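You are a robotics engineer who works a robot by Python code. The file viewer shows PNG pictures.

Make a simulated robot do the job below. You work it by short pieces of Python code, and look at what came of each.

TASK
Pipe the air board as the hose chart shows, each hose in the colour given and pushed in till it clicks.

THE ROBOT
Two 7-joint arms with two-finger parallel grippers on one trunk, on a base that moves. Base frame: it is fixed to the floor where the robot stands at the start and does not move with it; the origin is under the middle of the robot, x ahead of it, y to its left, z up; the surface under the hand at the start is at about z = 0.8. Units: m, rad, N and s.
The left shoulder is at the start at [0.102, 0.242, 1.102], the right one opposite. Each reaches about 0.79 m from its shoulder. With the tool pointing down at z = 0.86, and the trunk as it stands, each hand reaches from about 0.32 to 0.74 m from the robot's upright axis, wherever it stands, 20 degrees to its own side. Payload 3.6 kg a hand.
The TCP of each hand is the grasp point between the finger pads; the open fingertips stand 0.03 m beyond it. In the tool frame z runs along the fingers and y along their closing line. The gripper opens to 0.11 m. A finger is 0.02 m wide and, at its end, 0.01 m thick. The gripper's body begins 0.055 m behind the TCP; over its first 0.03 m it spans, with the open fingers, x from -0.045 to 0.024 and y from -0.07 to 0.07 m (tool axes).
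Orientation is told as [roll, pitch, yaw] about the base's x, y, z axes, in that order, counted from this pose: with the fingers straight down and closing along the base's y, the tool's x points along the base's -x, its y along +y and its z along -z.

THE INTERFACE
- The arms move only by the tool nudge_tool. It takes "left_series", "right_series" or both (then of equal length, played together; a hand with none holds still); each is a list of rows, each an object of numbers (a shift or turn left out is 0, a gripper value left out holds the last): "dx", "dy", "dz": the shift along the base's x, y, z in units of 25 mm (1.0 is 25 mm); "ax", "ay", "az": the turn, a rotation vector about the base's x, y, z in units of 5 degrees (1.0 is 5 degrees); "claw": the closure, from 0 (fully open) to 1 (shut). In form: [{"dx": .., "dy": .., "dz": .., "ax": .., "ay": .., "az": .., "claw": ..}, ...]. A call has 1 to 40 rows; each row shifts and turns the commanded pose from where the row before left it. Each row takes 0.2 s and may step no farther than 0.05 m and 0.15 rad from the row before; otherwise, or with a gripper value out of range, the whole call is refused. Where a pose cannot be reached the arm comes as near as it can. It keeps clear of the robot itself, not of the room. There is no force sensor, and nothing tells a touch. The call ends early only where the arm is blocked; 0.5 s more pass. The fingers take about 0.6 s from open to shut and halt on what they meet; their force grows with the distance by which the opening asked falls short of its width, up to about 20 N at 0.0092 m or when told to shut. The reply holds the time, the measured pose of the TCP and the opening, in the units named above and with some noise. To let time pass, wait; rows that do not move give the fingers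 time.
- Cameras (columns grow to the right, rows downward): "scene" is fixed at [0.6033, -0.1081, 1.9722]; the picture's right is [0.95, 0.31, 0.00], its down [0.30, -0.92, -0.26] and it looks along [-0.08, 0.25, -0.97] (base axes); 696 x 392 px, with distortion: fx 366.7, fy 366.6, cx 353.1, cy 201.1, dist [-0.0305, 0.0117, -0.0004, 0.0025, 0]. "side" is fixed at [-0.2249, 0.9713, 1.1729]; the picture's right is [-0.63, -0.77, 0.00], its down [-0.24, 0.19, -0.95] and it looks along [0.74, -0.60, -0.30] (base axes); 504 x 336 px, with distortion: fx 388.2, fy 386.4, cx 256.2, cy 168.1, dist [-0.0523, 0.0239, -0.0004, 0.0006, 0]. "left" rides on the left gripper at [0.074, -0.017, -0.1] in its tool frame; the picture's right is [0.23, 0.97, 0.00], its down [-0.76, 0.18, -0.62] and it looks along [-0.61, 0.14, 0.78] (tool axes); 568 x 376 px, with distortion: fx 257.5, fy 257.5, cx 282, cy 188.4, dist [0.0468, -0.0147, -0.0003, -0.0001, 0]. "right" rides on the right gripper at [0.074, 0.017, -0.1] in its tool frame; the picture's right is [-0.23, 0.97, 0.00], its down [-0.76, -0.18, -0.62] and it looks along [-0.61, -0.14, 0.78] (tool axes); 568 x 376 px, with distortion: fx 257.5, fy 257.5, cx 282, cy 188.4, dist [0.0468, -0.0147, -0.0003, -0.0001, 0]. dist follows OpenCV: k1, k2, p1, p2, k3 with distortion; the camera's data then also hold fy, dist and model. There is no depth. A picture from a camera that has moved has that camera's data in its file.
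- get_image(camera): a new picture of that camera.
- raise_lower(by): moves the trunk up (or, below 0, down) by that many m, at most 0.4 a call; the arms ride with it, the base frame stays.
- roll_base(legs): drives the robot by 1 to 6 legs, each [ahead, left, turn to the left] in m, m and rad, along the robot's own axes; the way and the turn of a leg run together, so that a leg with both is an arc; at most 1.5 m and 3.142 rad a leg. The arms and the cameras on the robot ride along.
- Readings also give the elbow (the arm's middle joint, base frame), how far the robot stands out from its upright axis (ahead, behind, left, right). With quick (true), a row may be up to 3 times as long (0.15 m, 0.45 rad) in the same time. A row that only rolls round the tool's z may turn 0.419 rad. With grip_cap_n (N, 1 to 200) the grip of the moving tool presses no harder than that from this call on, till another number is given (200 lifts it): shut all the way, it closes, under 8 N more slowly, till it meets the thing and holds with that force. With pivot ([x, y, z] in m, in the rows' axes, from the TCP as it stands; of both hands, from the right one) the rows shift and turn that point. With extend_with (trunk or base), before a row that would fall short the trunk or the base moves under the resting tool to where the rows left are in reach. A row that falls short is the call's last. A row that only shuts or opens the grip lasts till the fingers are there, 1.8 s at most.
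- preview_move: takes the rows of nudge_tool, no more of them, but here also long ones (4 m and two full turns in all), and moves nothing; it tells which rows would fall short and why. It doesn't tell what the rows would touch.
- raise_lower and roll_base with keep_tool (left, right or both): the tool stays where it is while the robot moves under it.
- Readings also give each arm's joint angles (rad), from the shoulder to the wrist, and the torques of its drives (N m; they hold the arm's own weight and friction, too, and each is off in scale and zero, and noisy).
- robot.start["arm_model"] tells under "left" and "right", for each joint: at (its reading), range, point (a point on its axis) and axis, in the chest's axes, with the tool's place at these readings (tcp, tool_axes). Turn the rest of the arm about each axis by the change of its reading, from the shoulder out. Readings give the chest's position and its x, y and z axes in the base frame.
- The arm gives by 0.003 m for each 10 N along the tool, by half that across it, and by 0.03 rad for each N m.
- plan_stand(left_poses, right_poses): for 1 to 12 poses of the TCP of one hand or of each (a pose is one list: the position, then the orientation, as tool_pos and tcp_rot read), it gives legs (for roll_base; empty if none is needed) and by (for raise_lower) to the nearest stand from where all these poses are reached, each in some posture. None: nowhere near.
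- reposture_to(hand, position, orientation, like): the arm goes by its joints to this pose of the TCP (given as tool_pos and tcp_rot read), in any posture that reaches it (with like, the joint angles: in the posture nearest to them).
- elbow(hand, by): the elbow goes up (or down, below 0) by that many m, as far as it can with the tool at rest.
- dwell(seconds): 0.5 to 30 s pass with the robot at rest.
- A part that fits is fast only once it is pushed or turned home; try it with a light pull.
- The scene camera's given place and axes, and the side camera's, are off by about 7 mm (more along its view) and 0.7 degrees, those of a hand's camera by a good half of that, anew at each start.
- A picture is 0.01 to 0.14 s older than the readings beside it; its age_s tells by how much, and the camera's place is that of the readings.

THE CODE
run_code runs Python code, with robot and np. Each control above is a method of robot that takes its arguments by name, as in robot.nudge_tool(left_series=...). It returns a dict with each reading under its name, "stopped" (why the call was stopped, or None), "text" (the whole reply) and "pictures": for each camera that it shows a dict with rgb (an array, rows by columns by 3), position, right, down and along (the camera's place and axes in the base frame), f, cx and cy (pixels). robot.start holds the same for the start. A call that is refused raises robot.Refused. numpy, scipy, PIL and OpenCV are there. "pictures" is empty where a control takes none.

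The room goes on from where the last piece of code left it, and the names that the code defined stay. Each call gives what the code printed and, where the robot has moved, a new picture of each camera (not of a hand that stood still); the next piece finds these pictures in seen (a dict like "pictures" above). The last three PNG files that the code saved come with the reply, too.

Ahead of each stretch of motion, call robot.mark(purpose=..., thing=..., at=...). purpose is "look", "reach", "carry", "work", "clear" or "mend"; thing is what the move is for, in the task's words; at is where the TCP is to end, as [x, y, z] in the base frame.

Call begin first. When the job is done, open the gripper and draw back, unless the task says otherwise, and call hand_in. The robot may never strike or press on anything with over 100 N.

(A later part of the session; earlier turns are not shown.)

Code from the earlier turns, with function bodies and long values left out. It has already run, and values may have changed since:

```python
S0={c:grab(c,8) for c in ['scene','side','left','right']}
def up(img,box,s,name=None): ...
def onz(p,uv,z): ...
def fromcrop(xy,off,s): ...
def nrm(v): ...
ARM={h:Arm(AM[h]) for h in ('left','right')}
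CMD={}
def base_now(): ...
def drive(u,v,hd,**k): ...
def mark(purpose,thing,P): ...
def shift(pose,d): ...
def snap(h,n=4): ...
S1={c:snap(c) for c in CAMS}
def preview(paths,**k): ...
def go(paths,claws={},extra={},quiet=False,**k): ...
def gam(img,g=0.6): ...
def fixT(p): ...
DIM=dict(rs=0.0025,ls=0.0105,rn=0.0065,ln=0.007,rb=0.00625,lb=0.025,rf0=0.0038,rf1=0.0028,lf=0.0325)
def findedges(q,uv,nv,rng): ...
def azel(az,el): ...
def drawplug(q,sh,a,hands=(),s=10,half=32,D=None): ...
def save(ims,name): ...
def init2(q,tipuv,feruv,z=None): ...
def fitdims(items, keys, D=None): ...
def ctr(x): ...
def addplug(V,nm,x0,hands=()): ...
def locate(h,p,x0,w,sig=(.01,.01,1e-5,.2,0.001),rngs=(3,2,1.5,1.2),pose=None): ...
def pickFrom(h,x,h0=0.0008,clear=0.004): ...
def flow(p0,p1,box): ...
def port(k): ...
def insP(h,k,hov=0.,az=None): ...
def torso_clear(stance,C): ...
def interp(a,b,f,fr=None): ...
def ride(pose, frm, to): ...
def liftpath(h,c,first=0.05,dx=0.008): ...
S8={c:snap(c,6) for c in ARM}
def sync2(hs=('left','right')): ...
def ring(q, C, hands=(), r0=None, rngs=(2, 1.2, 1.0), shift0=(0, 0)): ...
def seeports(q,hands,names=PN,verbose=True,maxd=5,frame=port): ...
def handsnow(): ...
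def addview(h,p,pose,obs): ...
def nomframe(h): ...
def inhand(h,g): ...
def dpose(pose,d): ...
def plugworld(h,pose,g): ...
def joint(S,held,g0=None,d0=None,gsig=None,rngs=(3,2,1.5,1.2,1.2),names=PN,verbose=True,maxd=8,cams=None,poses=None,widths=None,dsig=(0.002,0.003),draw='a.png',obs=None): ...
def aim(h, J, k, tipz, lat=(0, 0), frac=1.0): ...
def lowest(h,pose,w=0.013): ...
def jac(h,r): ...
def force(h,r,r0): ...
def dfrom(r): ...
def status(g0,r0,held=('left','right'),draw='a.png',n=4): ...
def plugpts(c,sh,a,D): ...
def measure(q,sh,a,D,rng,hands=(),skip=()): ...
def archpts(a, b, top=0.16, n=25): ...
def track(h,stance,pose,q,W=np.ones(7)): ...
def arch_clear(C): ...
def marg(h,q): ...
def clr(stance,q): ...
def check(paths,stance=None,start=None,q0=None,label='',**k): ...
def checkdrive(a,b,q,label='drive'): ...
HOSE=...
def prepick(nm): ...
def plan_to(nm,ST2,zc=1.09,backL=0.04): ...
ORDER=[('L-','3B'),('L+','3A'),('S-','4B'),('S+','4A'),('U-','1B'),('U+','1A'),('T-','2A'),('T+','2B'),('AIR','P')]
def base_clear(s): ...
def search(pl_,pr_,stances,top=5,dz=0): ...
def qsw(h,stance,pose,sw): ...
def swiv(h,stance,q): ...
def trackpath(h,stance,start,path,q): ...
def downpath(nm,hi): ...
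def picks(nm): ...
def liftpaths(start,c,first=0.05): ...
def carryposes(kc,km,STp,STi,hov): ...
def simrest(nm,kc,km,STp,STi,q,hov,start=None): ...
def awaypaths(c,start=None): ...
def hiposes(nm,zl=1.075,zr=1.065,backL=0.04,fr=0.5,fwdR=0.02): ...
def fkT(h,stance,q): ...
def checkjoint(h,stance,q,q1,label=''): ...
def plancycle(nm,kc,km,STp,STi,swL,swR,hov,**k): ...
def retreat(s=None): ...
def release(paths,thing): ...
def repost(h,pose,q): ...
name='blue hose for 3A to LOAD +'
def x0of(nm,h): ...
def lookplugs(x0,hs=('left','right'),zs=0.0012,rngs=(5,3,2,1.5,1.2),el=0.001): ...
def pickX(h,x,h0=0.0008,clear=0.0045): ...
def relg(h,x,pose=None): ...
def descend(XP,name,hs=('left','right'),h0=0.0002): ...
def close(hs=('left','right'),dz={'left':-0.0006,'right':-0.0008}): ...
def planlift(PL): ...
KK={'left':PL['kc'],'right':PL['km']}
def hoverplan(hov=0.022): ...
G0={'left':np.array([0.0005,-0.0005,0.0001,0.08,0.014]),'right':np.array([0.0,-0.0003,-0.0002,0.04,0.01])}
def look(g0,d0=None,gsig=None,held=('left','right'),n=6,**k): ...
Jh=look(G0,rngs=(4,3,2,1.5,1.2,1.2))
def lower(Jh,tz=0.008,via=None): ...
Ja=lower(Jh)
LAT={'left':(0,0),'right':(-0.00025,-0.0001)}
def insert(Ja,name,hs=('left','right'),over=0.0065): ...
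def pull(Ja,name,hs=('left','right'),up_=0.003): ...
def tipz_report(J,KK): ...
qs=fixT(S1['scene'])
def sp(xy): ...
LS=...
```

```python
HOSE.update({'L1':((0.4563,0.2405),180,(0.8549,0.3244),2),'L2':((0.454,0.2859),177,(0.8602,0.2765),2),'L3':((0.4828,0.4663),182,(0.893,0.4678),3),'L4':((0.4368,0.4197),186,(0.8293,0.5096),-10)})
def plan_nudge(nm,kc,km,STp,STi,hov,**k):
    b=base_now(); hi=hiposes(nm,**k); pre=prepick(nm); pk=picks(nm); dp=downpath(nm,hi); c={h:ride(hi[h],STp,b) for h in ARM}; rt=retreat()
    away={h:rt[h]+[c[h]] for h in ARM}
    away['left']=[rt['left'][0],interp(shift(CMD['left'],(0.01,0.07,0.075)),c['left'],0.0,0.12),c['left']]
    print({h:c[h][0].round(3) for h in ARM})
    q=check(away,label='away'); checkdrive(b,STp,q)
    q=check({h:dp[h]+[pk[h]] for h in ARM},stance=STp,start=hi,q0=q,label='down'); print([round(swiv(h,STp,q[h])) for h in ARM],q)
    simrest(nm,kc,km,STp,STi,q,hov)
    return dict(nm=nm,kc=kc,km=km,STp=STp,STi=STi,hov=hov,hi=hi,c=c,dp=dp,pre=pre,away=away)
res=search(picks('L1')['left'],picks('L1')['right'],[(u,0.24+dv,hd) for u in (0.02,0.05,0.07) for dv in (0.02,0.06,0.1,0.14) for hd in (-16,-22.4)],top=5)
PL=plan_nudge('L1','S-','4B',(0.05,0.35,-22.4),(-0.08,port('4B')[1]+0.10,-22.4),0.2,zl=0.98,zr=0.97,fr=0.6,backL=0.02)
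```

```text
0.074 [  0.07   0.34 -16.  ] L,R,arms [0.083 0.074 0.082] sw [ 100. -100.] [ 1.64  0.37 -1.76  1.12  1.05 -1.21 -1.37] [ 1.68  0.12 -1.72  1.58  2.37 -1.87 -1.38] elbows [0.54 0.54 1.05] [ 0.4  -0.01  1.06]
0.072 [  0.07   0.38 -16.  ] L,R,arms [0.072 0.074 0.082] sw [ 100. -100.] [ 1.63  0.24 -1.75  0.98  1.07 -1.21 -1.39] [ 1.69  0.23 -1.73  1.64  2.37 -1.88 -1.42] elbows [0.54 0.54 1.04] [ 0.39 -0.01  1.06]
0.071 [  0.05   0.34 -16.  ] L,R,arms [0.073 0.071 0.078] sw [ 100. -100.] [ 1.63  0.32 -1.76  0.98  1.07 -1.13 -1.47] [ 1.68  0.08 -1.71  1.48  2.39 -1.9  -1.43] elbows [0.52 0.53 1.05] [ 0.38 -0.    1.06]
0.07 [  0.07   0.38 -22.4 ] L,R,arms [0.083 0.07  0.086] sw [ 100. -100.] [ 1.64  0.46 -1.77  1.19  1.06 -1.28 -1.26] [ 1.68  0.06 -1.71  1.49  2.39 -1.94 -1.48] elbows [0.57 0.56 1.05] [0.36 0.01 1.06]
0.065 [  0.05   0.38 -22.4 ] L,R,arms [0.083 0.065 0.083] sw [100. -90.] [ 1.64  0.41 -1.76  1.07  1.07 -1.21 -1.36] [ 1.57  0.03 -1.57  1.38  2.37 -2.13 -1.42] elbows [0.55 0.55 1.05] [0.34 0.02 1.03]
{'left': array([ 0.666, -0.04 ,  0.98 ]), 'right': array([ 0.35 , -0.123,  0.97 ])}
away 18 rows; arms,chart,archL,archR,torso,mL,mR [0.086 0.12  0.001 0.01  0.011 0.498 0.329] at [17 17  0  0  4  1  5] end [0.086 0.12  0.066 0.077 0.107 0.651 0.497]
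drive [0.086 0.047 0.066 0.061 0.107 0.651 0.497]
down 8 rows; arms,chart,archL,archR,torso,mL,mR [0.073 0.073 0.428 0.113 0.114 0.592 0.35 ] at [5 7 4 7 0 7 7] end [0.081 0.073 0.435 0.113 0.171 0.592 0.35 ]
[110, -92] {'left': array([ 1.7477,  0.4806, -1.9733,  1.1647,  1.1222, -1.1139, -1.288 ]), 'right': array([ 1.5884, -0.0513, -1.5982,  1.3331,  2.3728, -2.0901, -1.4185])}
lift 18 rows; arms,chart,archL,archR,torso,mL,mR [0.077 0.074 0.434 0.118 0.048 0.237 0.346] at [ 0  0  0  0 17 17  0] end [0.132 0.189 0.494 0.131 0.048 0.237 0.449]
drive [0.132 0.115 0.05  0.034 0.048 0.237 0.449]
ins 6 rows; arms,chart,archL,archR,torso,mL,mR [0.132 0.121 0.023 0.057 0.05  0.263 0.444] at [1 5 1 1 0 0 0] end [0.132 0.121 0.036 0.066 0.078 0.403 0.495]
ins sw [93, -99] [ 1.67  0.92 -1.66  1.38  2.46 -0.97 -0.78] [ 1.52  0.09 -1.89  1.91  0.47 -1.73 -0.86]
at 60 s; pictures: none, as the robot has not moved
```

```python
PL=plan_nudge('L1','S-','4B',(0.05,0.355,-22.4),(-0.08,port('4B')[1]+0.10,-22.4),0.2,zl=0.98,zr=0.97,fr=0.6,backL=0.04)
pv=preview(PL['away']); assert 'every row is in reach' in pv['text']
r=release(PL['away'],name)
assert not r['stopped']
name='black hose for 4B to SWING -'
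mark('reach',name,PL['pre']['right'][0])
r=drive(*PL['STp']); sync2()
q=check({h:PL['dp'][h] for h in ARM},label='down'); _=preview({h:PL['dp'][h]+[picks(PL['nm'])[h]] for h in ARM})
```

```text
{'left': array([ 0.646, -0.045,  0.98 ]), 'right': array([ 0.35 , -0.128,  0.97 ])}
away 18 rows; arms,chart,archL,archR,torso,mL,mR [0.07  0.126 0.001 0.01  0.011 0.498 0.327] at [17  0  0  0  4  1  5] end [0.07  0.139 0.05  0.076 0.108 0.638 0.512]
drive [0.07  0.064 0.05  0.059 0.108 0.638 0.512]
down 8 rows; arms,chart,archL,archR,torso,mL,mR [0.069 0.073 0.425 0.115 0.115 0.59  0.357] at [1 7 2 7 0 7 5] end [0.081 0.073 0.435 0.115 0.173 0.59  0.364]
[111, -92] {'left': array([ 1.7474,  0.4648, -1.9755,  1.1501,  1.1287, -1.1141, -1.2882]), 'right': array([ 1.5933, -0.0377, -1.6031,  1.3423,  2.3747, -2.0847, -1.4266])}
lift 18 rows; arms,chart,archL,archR,torso,mL,mR [0.077 0.074 0.434 0.12  0.048 0.238 0.359] at [ 0  0  0  0 17 17  0] end [0.132 0.193 0.498 0.134 0.048 0.238 0.449]
drive [0.132 0.116 0.05  0.034 0.048 0.238 0.449]
ins 6 rows; arms,chart,archL,archR,torso,mL,mR [0.132 0.121 0.023 0.057 0.05  0.264 0.444] at [1 5 1 1 0 0 0] end [0.132 0.121 0.036 0.066 0.078 0.404 0.494]
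ins sw [93, -100] [ 1.67  0.92 -1.66  1.38  2.46 -0.97 -0.78] [ 1.52  0.09 -1.89  1.91  0.47 -1.73 -0.85]
18 rows every row is in reach
t 64.7 base [ -0.084  -0.014 -22.308] chest [0.0145, -0.0435, 1.1052]
  left [ 0.6464 -0.0454  0.9793]  rd-cmd [ 0.7 -0.7 -0.7] cam-cmd [-1.2 -0.9  0.4] rot [ 0.19  0.2  -0.29] w 0.0324 q [ 2.08  0.61 -1.93  1.59  1.43 -1.5  -1.16]
  right [ 0.3488 -0.1293  0.9706]  rd-cmd [-1.3 -1.5  0.6] cam-cmd [-0.5 -0.5  0.2] rot [ 0.04 -0.16  0.  ] w 0.0332 q [ 1.84  0.12 -1.44  1.86  2.02 -1.98 -1.16]
t 67.7 base [  0.054   0.357 -22.938] chest [-0.016, 0.346, 1.1058]
  left [0.7806 0.3159 0.9789]  rd-cmd [ 0.6 -0.1 -1.5] cam-cmd [0. 0. 0.] rot [0. 0. 0.] w 0.0324 q [ 2.08  0.61 -1.93  1.59  1.43 -1.5  -1.16]
  right [0.483  0.2356 0.9693]  rd-cmd [-0.4  0.   0.1] cam-cmd [0. 0. 0.] rot [0. 0. 0.] w 0.0332 q [ 1.84  0.12 -1.44  1.86  2.02 -1.98 -1.16]
down 6 rows; arms,chart,archL,archR,torso,mL,mR [0.07  0.082 0.422 0.127 0.114 0.598 0.317] at [1 5 0 3 0 5 5] end [0.07  0.082 0.428 0.129 0.169 0.598 0.317]
8 rows every row is in reach
at 68 s; pictures: scene, right, left, side
```

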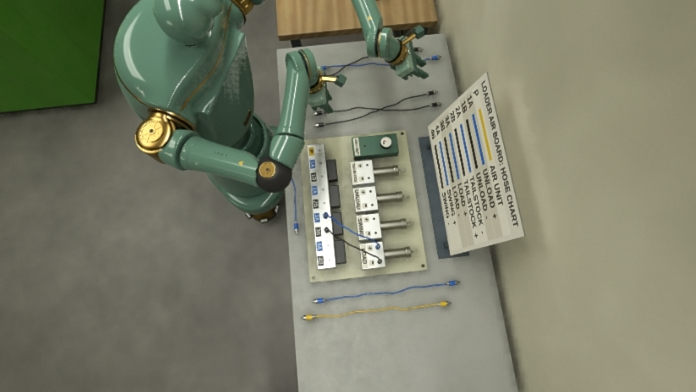

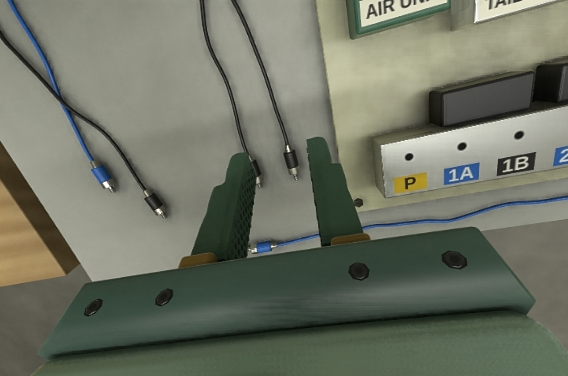

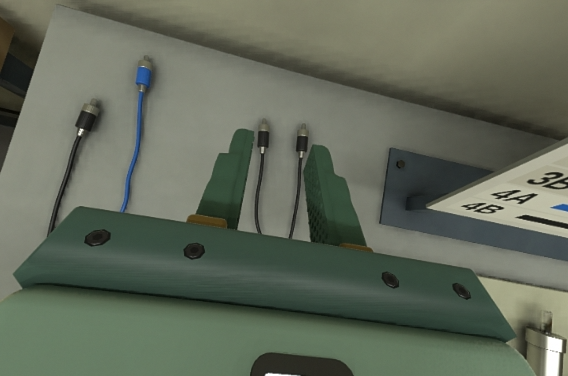

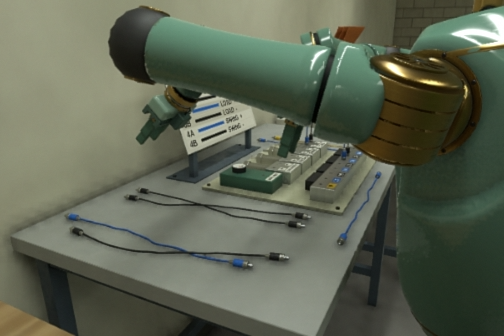

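```python
SL={c:snap(c,4) for c in ARM}; ims=[]
for nm in ('L1','L2','L3','L4'):
    v=list(HOSE[nm])
    for h in ARM:
        if (nm,h)==('L2','right'): continue
        x,im=locate(h,SL[h],x0of(nm,h),0.033,sig=(.01,.01,1e-4,.2,.001),rngs=(5,4,3,2,1.5,1.2)); ims.append(im[100:-100,150:-150])
        i=2 if h=='left' else 0; v[i]=tuple(ctr(x)[:2]); v[i+1]=np.degrees(x[3])
    HOSE[nm]=tuple(v); print(nm,np.round(v[0],4),round(v[1],1),np.round(v[2],4),round(v[3],1))
save(ims,'b.png')
PL['dp']=downpath('L1',dict(CMD))
r=go({h:PL['dp'][h] for h in ARM})
XP=lookplugs({h:x0of('L1',h) for h in ARM})
```

```text
left plug [0.8696 0.3264 0.8064] [9.6 0. ] sd [ 0.13  0.22  0.1  14.22  1.  ] (np.float64(7.096563448489268), 75)
right plug [0.4377 0.2413 0.8064] [181.9   0. ] sd [ 0.13  0.17  0.1  10.25  1.  ] (np.float64(16.32319391788858), 79)
L1 [0.4537 0.2418] 181.9 [0.8538 0.3237] 9.6
left plug [0.8749 0.2784 0.8064] [4.8 0. ] sd [ 0.13  0.21  0.1  12.43  1.  ] (np.float64(15.799217681885642), 85)
L2 [0.454  0.2859] 177 [0.859  0.2771] 4.8
left plug [0.9065 0.4679 0.8064] [5.7 0. ] sd [ 0.13  0.22  0.1  11.96  1.  ] (np.float64(5.2572424045645025), 86)
right plug [0.4657 0.4642 0.8064] [187.4  -0. ] sd [ 0.13  0.25  0.1  13.26  1.  ] (np.float64(9.710211590577366), 89)
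L3 [0.4816 0.4662] 187.4 [0.8905 0.4664] 5.7
left plug [0.8438 0.5072 0.8064] [-5.3  0. ] sd [0.11 0.17 0.1  8.91 1.  ] (np.float64(12.982152578747716), 91)
right plug [0.42   0.4165 0.8064] [192.5   0. ] sd [ 0.12  0.25  0.1  13.95  1.  ] (np.float64(12.337105704510742), 83)
L4 [0.4356 0.42  ] 192.5 [0.8279 0.5087] -5.3
t 69.5 base [  0.053   0.357 -22.938] chest [-0.0143, 0.3464, 1.1061]
  left [0.8189 0.3182 0.888 ]  rd-cmd [ 0.4  0.4 -1.1] cam-cmd [-0.4  1.9 -0. ] rot [ 0.23 -0.13  0.01] w 0.0324 q [ 1.87  0.49 -1.96  1.31  1.29 -1.41 -1.08]
  right [0.4611 0.2418 0.8945]  rd-cmd [ 0.3 -0.3  2.1] cam-cmd [ 0.3 -0.3  1.5] rot [ 0.3   0.03 -0.18] w 0.0332 q [ 1.75 -0.04 -1.59  1.4   2.55 -2.13 -1.37]
left plug [0.87   0.3258 0.8066] [8.3 0. ] sd [ 0.33  0.2   0.97 11.78  1.  ] (np.float64(7.231295320265347), 66)
right plug [0.4375 0.2401 0.8051] [182.8  -0. ] sd [0.42 0.11 0.54 5.35 1.  ] (np.float64(11.036151327804722), 88)
at 70 s; pictures: scene, right, left, side, b.png, a.png
```

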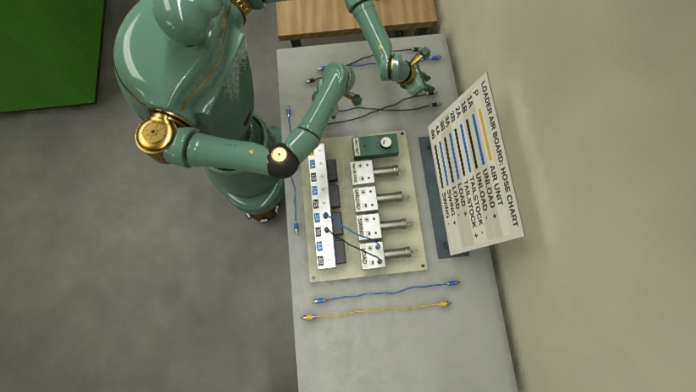

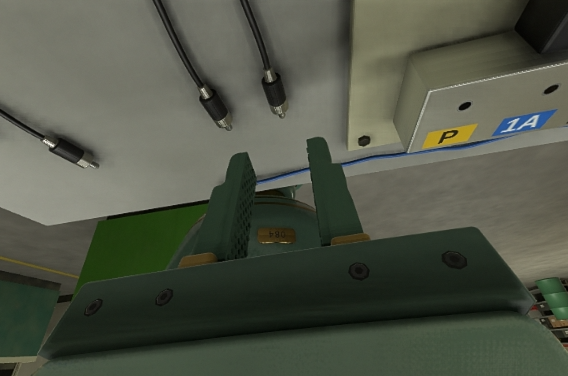

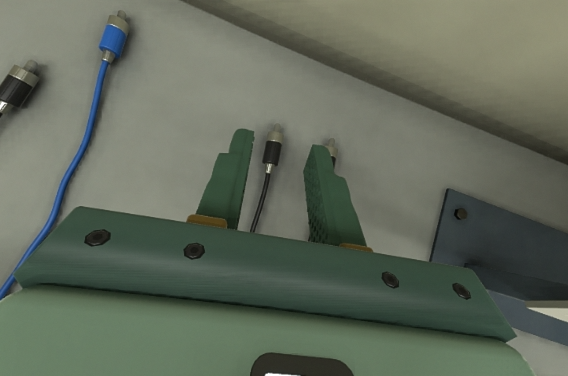

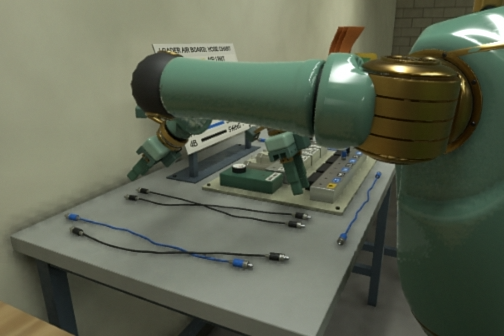

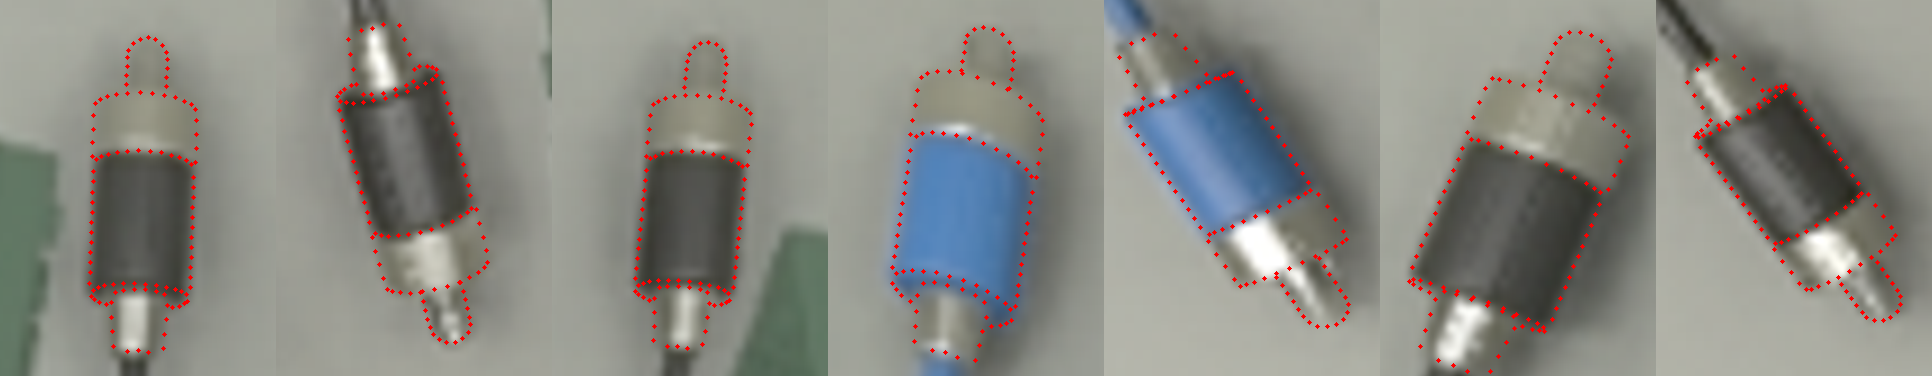

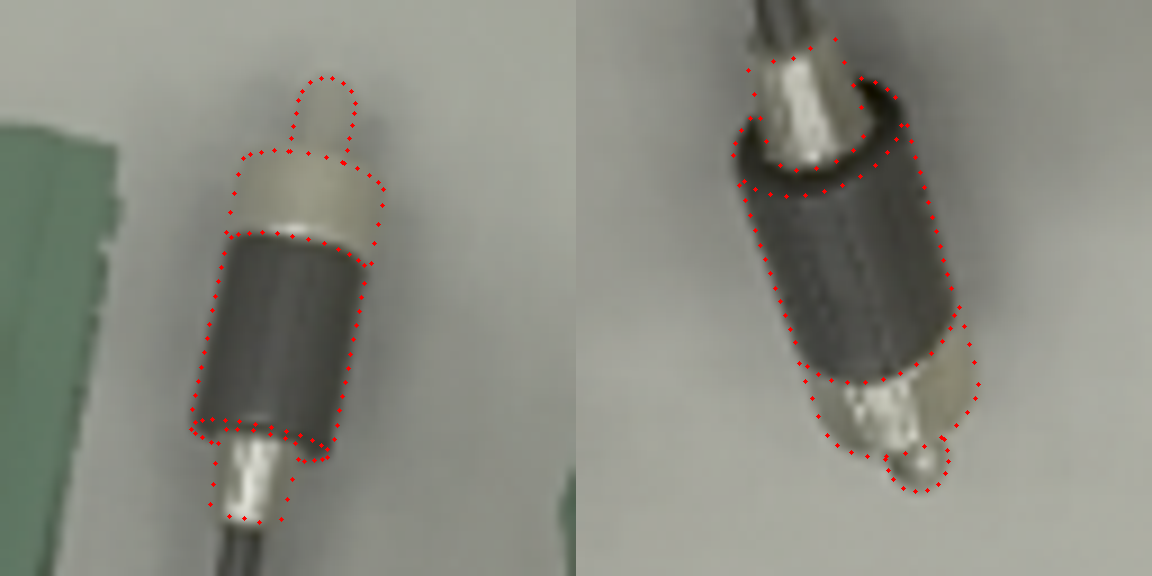

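```python
def grip(XP,name,hs=('left','right')):
    X2=descend(XP,name,hs)
    ok=all(abs(relg(h,X2[h])[0])<0.0018 and abs(relg(h,X2[h])[2])<0.0025 and relg(h,X2[h])[1]>-0.003 for h in hs)
    if ok: close(hs)
    else: print('NOT CLOSED')
    return X2,ok
XP2,ok=grip(XP,name)
if ok: pa=planlift(PL)
```

```text
t 71.0 base [  0.053   0.357 -22.938] chest [-0.0145, 0.3463, 1.1058]
  left [0.8373 0.3195 0.8284]  rd-cmd [-0.2 -1.6 -0.1] cam-cmd [ 0.2 -0.  -0.7] rot [ 0.22  0.05 -0.08] w 0.0326 q [ 1.76  0.43 -2.    1.14  1.18 -1.22 -1.16]
  right [0.4628 0.2399 0.8313]  rd-cmd [ 1.1 -1.3  1. ] cam-cmd [ 2.  -1.2  0.9] rot [0.16 0.05 0.04] w 0.033 q [ 1.6  -0.05 -1.61  1.35  2.38 -2.09 -1.46]
left plug [0.8697 0.3273 0.8065] [8.3 0. ] sd [0.36 0.22 1.11 9.38 1.  ] (np.float64(9.594292669331523), 73)
  in-hand a,n,y [ 0.43  0.72 -1.42] [ 0. -0.]
right plug [0.4368 0.2413 0.8049] [182.6   0. ] sd [0.54 0.14 0.39 6.49 1.  ] (np.float64(8.988215111495661), 59)
  in-hand a,n,y [ 1.21  0.62 -1.21] [ 0.  -0.2]
t 71.7 base [  0.053   0.357 -23.053] chest [-0.0144, 0.3459, 1.1058]
  left [0.8371 0.3196 0.8277]  rd-cmd [-0.4 -1.5 -0.2] cam-cmd [-0.4 -0.4  0.8] rot [ 0.17 -0.18 -0.22] w 0.0127 q [ 1.76  0.43 -2.    1.14  1.18 -1.22 -1.15]
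  right [0.4636 0.2401 0.8324]  rd-cmd [ 1.9 -1.2  2.9] cam-cmd [ 1.4 -1.9  1.9] rot [0.05 0.02 0.01] w 0.013 q [ 1.6  -0.05 -1.61  1.35  2.38 -2.09 -1.46]
lift 18 rows; arms,chart,archL,archR,torso,mL,mR [0.067 0.065 0.418 0.121 0.048 0.25  0.346] at [ 0  0  0  0 17 17  0] end [0.132 0.186 0.495 0.134 0.048 0.25  0.449]
drive [0.132 0.113 0.05  0.033 0.048 0.25  0.449]
ins 6 rows; arms,chart,archL,archR,torso,mL,mR [0.132 0.121 0.023 0.057 0.05  0.276 0.444] at [1 5 1 1 0 0 0] end [0.132 0.121 0.036 0.066 0.078 0.419 0.494]
ins sw [92, -100] [ 1.65  0.92 -1.63  1.38  2.44 -0.99 -0.77] [ 1.52  0.09 -1.89  1.91  0.47 -1.73 -0.85]
18 rows every row is in reach
at 72 s; pictures: scene, right, left, side, a.png
```

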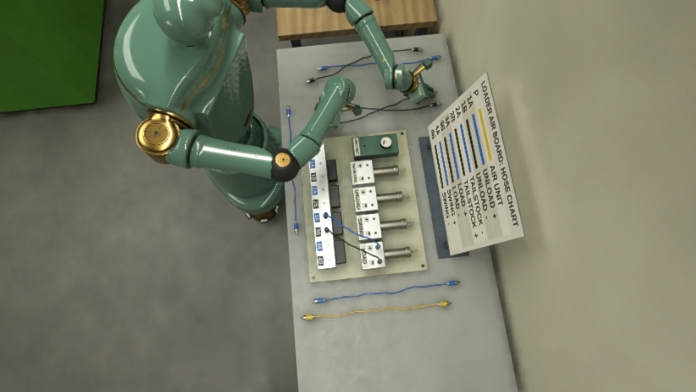

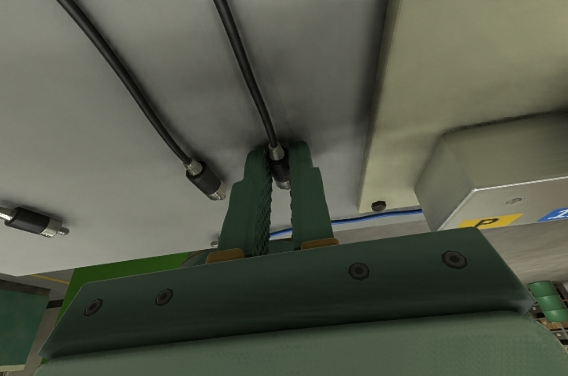

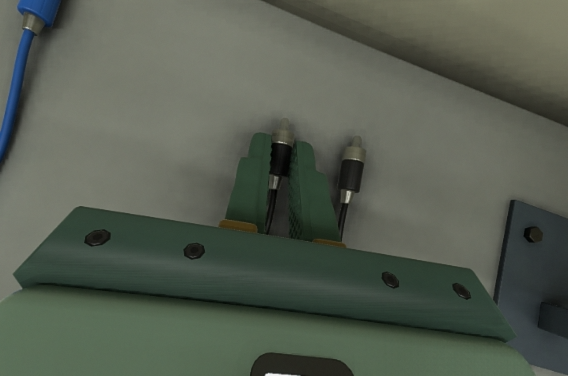

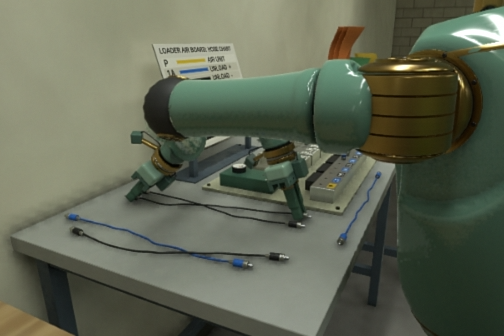

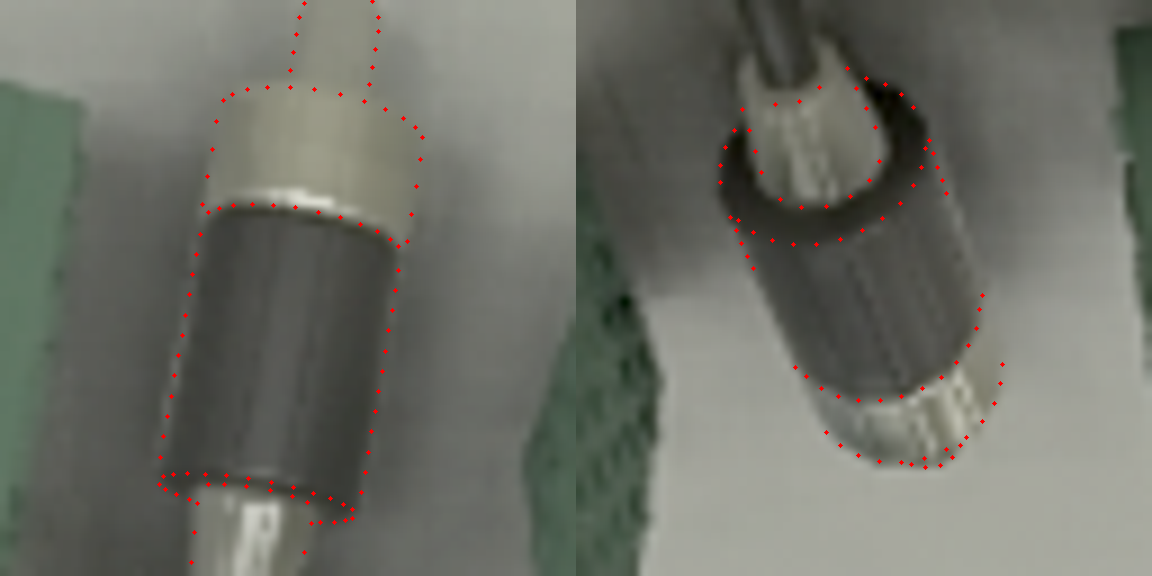

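```python
KK={'left':PL['kc'],'right':PL['km']}
mark('carry',name,insP('right',KK['right'])[0])
r=go(pa)
```

```text
t 75.8 base [  0.053   0.357 -22.938] chest [-0.0158, 0.3463, 1.1067]
  left [0.7296 0.3401 1.0762]  rd-cmd [0.8 0.3 0.5] cam-cmd [0.8 0.7 1.7] rot [ 0.06 -0.23 -0.01] w 0.0126 q [ 2.05  0.92 -1.6   1.36  2.61 -1.39 -0.39]
  right [0.5519 0.2496 1.0667]  rd-cmd [-0.1 -1.2 -0.4] cam-cmd [-0.7 -0.7 -0.9] rot [0.2  0.04 0.22] w 0.0129 q [ 1.82  0.11 -1.48  2.06  1.03 -1.93 -1.01]
at 76 s; pictures: scene, right, left, side
```

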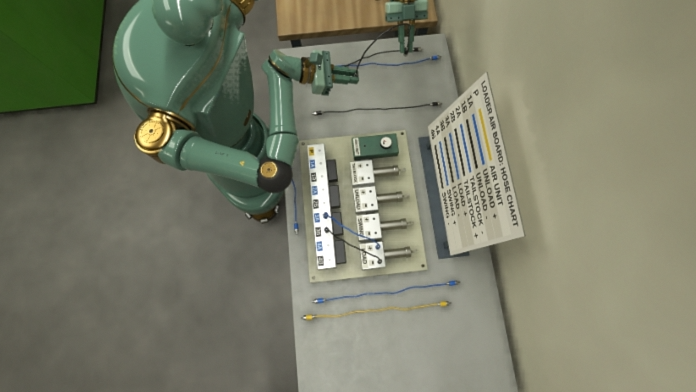

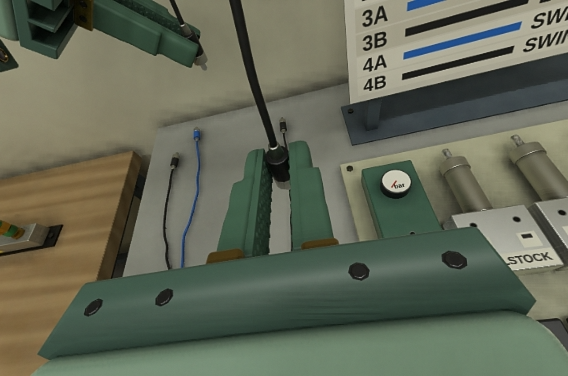

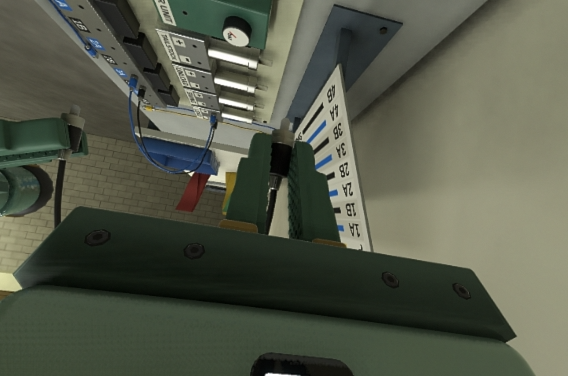

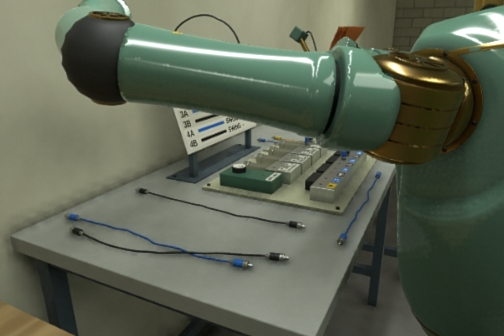

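```python
r=drive(*PL['STi']); sync2()
ph=hoverplan()
G0['left']=np.array([0.0015,-0.0005,0.0001,0.05,0.014])
Jh=look(G0,rngs=(4,3,2,1.5,1.2,1.2))
```

```text
t 78.8 base [ -0.075  -0.132 -22.194] chest [0.0696, -0.148, 1.1066]
  left [ 0.5989 -0.1355  1.0747]  rd-cmd [-1.9  1.9 -2.5] cam-cmd [-0.1 -0.4 -0. ] rot [ 0.05  0.   -0.02] w 0.0126 q [ 2.05  0.92 -1.6   1.36  2.61 -1.39 -0.39]
  right [ 0.424  -0.2293  1.0686]  rd-cmd [-0.1  0.1  2.3] cam-cmd [ 1.7 -0.5  0.3] rot [-0.14 -0.07  0.15] w 0.0129 q [ 1.82  0.11 -1.48  2.06  1.03 -1.93 -1.01]
 6 rows; arms,chart,archL,archR,torso,mL,mR [0.132 0.128 0.027 0.054 0.049 0.282 0.441] at [5 5 2 1 0 0 1] end [0.132 0.128 0.034 0.065 0.07  0.43  0.505]
6 rows every row is in reach
left tip [ 0.6006 -0.1571  1.0323] sd [1.01 0.6  0.87] axis [ 0.019  0.025 -1.   ] | g a,n,y [0.93 0.2  0.01] pitch,yaw [1.2 0.8] sd [0.19 0.58 0.12] [0.5 0.4]
right tip [ 0.4481 -0.2292  1.0309] sd [0.86 0.68 0.99] axis [-0.044 -0.005 -0.999] | g a,n,y [ 2.    1.29 -0.11] pitch,yaw [2.3 0.5] sd [0.57 0.41 0.17] [0.6 0.5]
  left d [ 0.1  1.1 -0.6  0.2 -1.3 -0.7] ports [] rms 
  right d [-0.3  0.1 -1.2  0.8  1.9 -1.3] ports ['T+', 'T-', 'U+', 'S+'] rms 0.08
  edges {('left', 'left'): 47, ('left', 'right'): 54, ('right', 'left'): 63, ('right', 'right'): 30} cost 22.5
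left tip - port [  5.16   5.23 188.91] gap 198.68 gap if centred 197.15
right tip - port [  2.42   1.35 187.52] gap 197.28 gap if centred 201.8
at 79 s; pictures: scene, right, left, side, a.png
```

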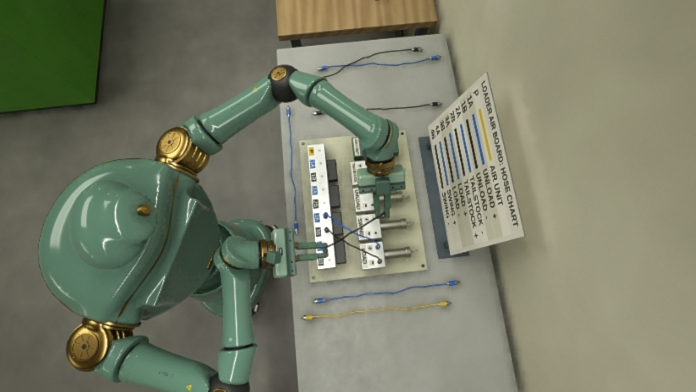

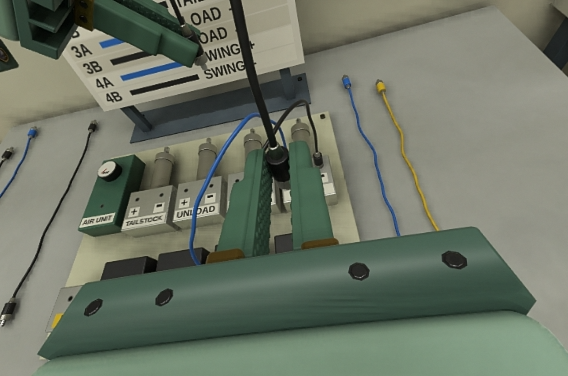

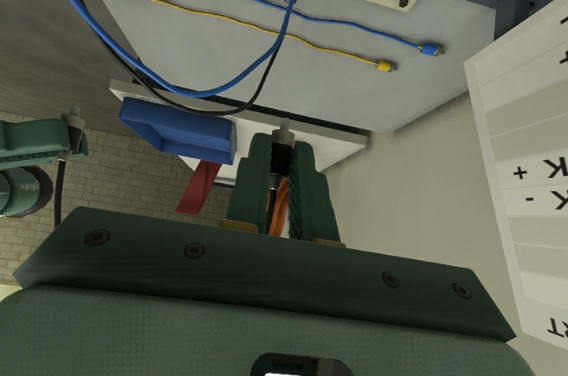

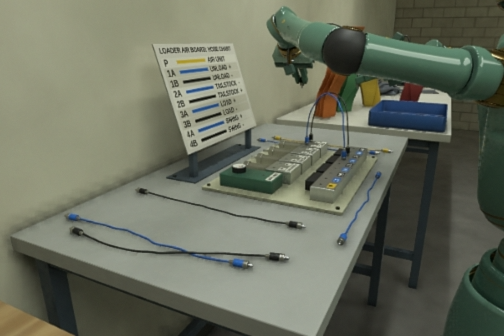

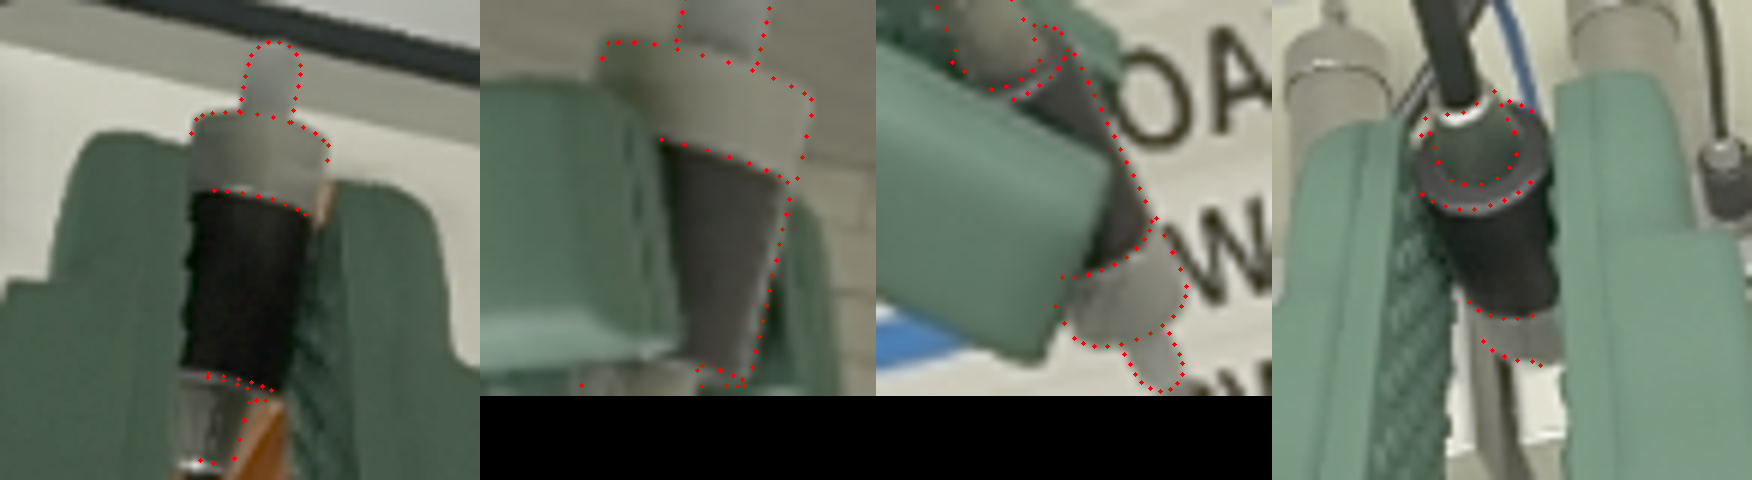

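```python
Ja=lower(Jh)
```

```text
t 81.0 base [ -0.075  -0.132 -22.194] chest [0.0691, -0.148, 1.1055]
  left [ 0.5941 -0.1407  0.8949]  rd-cmd [-1.4 -0.1  0.4] cam-cmd [-1.6 -1.2  0.1] rot [-0.12 -0.18 -0.32] w 0.0126 q [ 1.65  0.94 -1.59  1.41  2.44 -1.02 -0.72]
  right [ 0.4198 -0.2309  0.8865]  rd-cmd [-1.2  0.2 -0.5] cam-cmd [-0.2 -0.7 -3.7] rot [-0.12  0.22  0.16] w 0.0129 q [ 1.54  0.11 -1.88  1.96  0.46 -1.77 -0.84]
left tip [ 0.5948 -0.1617  0.8507] sd [0.2  0.3  0.11] axis [-0.002 -0.011 -1.   ] | g a,n,y [ 0.91 -0.1   0.1 ] pitch,yaw [0.7 0.6] sd [0.13 0.32 0.12] [0.6 0.4]
right tip [ 0.4457 -0.2304  0.8496] sd [0.26 0.32 0.13] axis [-0.007  0.003 -1.   ] | g a,n,y [ 2.6   0.79 -0.11] pitch,yaw [2.7 0.1] sd [0.2  0.17 0.14] [0.5 0.5]
  left d [-0.5  2.4 -1.4 -1.3 -2.3 -4.8] ports ['4A', '4B', 'S+', 'S-'] rms 0.18
  right d [-0.6  0.1 -2.4 -2.5  1.9  3.6] ports ['2A', '2B', 'T+', 'T-', 'U+', 'U-', 'S+', 'S-'] rms 0.09
  edges {('left', 'left'): 42, ('left', 'right'): 59, ('right', 'left'): 63, ('right', 'right'): 30} cost 23.7
left tip - port [-0.63  0.68  7.24] gap 17.0 gap if centred 16.73
right tip - port [0.03 0.18 6.16] gap 15.92 gap if centred 16.1
at 81 s; pictures: scene, right, left, side, a.png
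```

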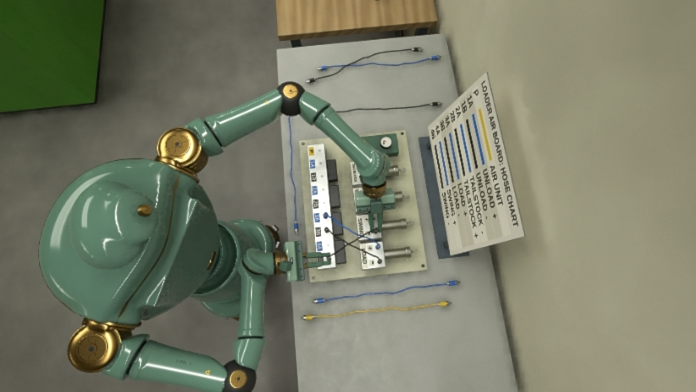

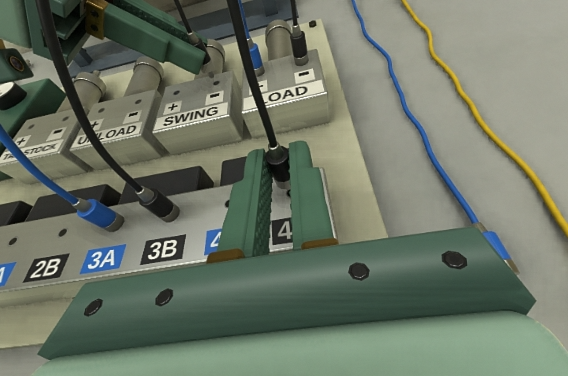

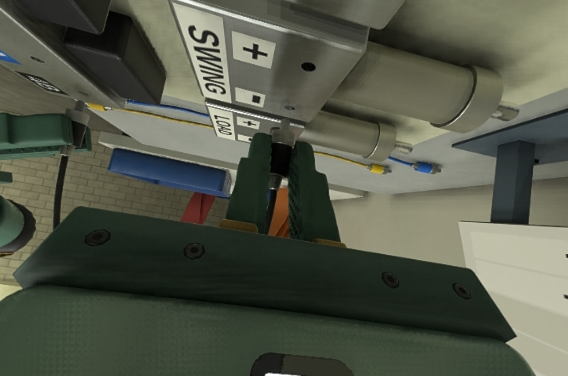

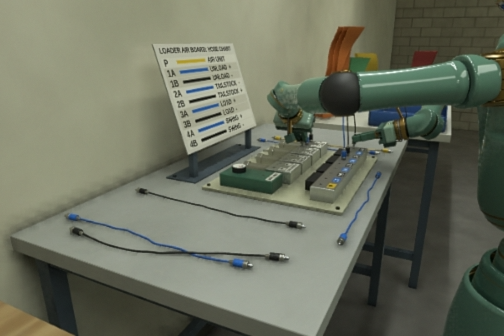

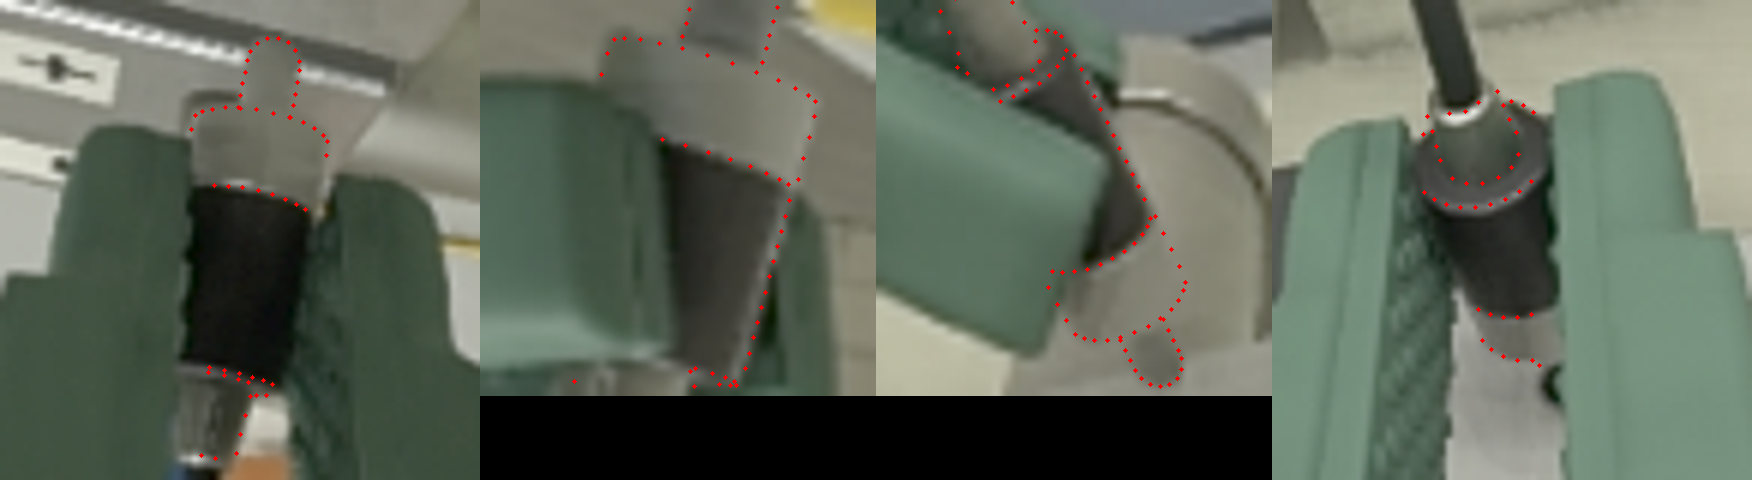

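```python
def insert(Ja,name,hs=('left','right'),over=0.0065):
    mark('work',name,aim(hs[-1],Ja,KK[hs[-1]],-DIM['ls'])[0]); r0=Ja['r']; d0=dfrom(r0)
    r=go({h:[aim(h,Ja,KK[h],0.003,LAT[h]),aim(h,Ja,KK[h],-0.005,LAT[h])] for h in hs},vm=0.003,blend=0.15,quiet=True)
    d=dfrom(r); ok=True
    for h in hs:
        dz=(d[h][2]-0.5*(Ja['d'][h][2]+d0[h][2]))*1000; f=force(h,r,r0); print(h,'entry: lag mm',round(dz,1),'force',f.round(1)); ok&=(dz+f[2]/2.3<7.7)
    if not ok: print('NOT FREE'); return status(Ja['g'],r0,held=hs)
    r=go({h:[aim(h,Ja,KK[h],-DIM['ls']-over,LAT[h])] for h in hs},vm=0.003)
    return status(Ja['g'],r0,held=hs)
LAT={'left':(0,0),'right':(0,0)}
Jp=insert(Ja,name)
```

```text
left entry: lag mm 3.4 force [-1.5  0.1  3.3]
right entry: lag mm 2.6 force [-0.8 -3.6  5. ]
t 83.9 base [ -0.075  -0.132 -22.194] chest [0.0686, -0.1488, 1.1072]
  left [ 0.5949 -0.1409  0.8771]  rd-cmd [-1.1  0.8  5.9] cam-cmd [-0.1 -0.4  6.3] rot [-0.56 -0.05 -0.34] w 0.0124 q [ 1.63  0.92 -1.61  1.38  2.46 -1.   -0.78]
  right [ 0.4193 -0.2322  0.8691]  rd-cmd [-1.4 -1.   4.7] cam-cmd [-1.  -0.4  2.8] rot [-0.19 -1.08 -0.28] w 0.0129 q [ 1.5   0.1  -1.92  1.92  0.39 -1.76 -0.81]
left tip [ 0.5959 -0.1623  0.834 ] sd [0.33 0.44 0.13] axis [ 0.    -0.004 -1.   ] | g a,n,y [0.8  0.08 0.17] pitch,yaw [0.9 0.7] sd [0.13 0.32 0.16] [0.9 0.5]
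right tip [ 0.4456 -0.2308  0.8341] sd [0.41 0.42 0.4 ] axis [ 0.024 -0.002 -1.   ] | g a,n,y [ 2.47  0.91 -0.12] pitch,yaw [2.5 0.3] sd [0.36 0.25 0.19] [0.7 0.5]
  left d [-0.1  2.4  5.2 -8.2 -0.5 -7.5] ports ['U-', 'S+'] rms 0.04
  right d [ -1.4   0.1   3.8  -2.3 -19.3  -3.6] ports ['2B', 'T+', 'U+', 'U-', 'S+'] rms 0.04
  edges {('left', 'left'): 19, ('left', 'right'): 32, ('right', 'left'): 39, ('right', 'right'): 22} cost 14.2
left tip - port [ 0.4   0.06 -9.43] gap 0.33 gap if centred 0.32
right tip - port [-0.09 -0.23 -9.32] gap 0.44 gap if centred -0.02
left force on hand [-4.3  1.9 11.6]
right force on hand [ 1.  -3.9 11.7]
at 84 s; pictures: scene, right, left, side, a.png
```

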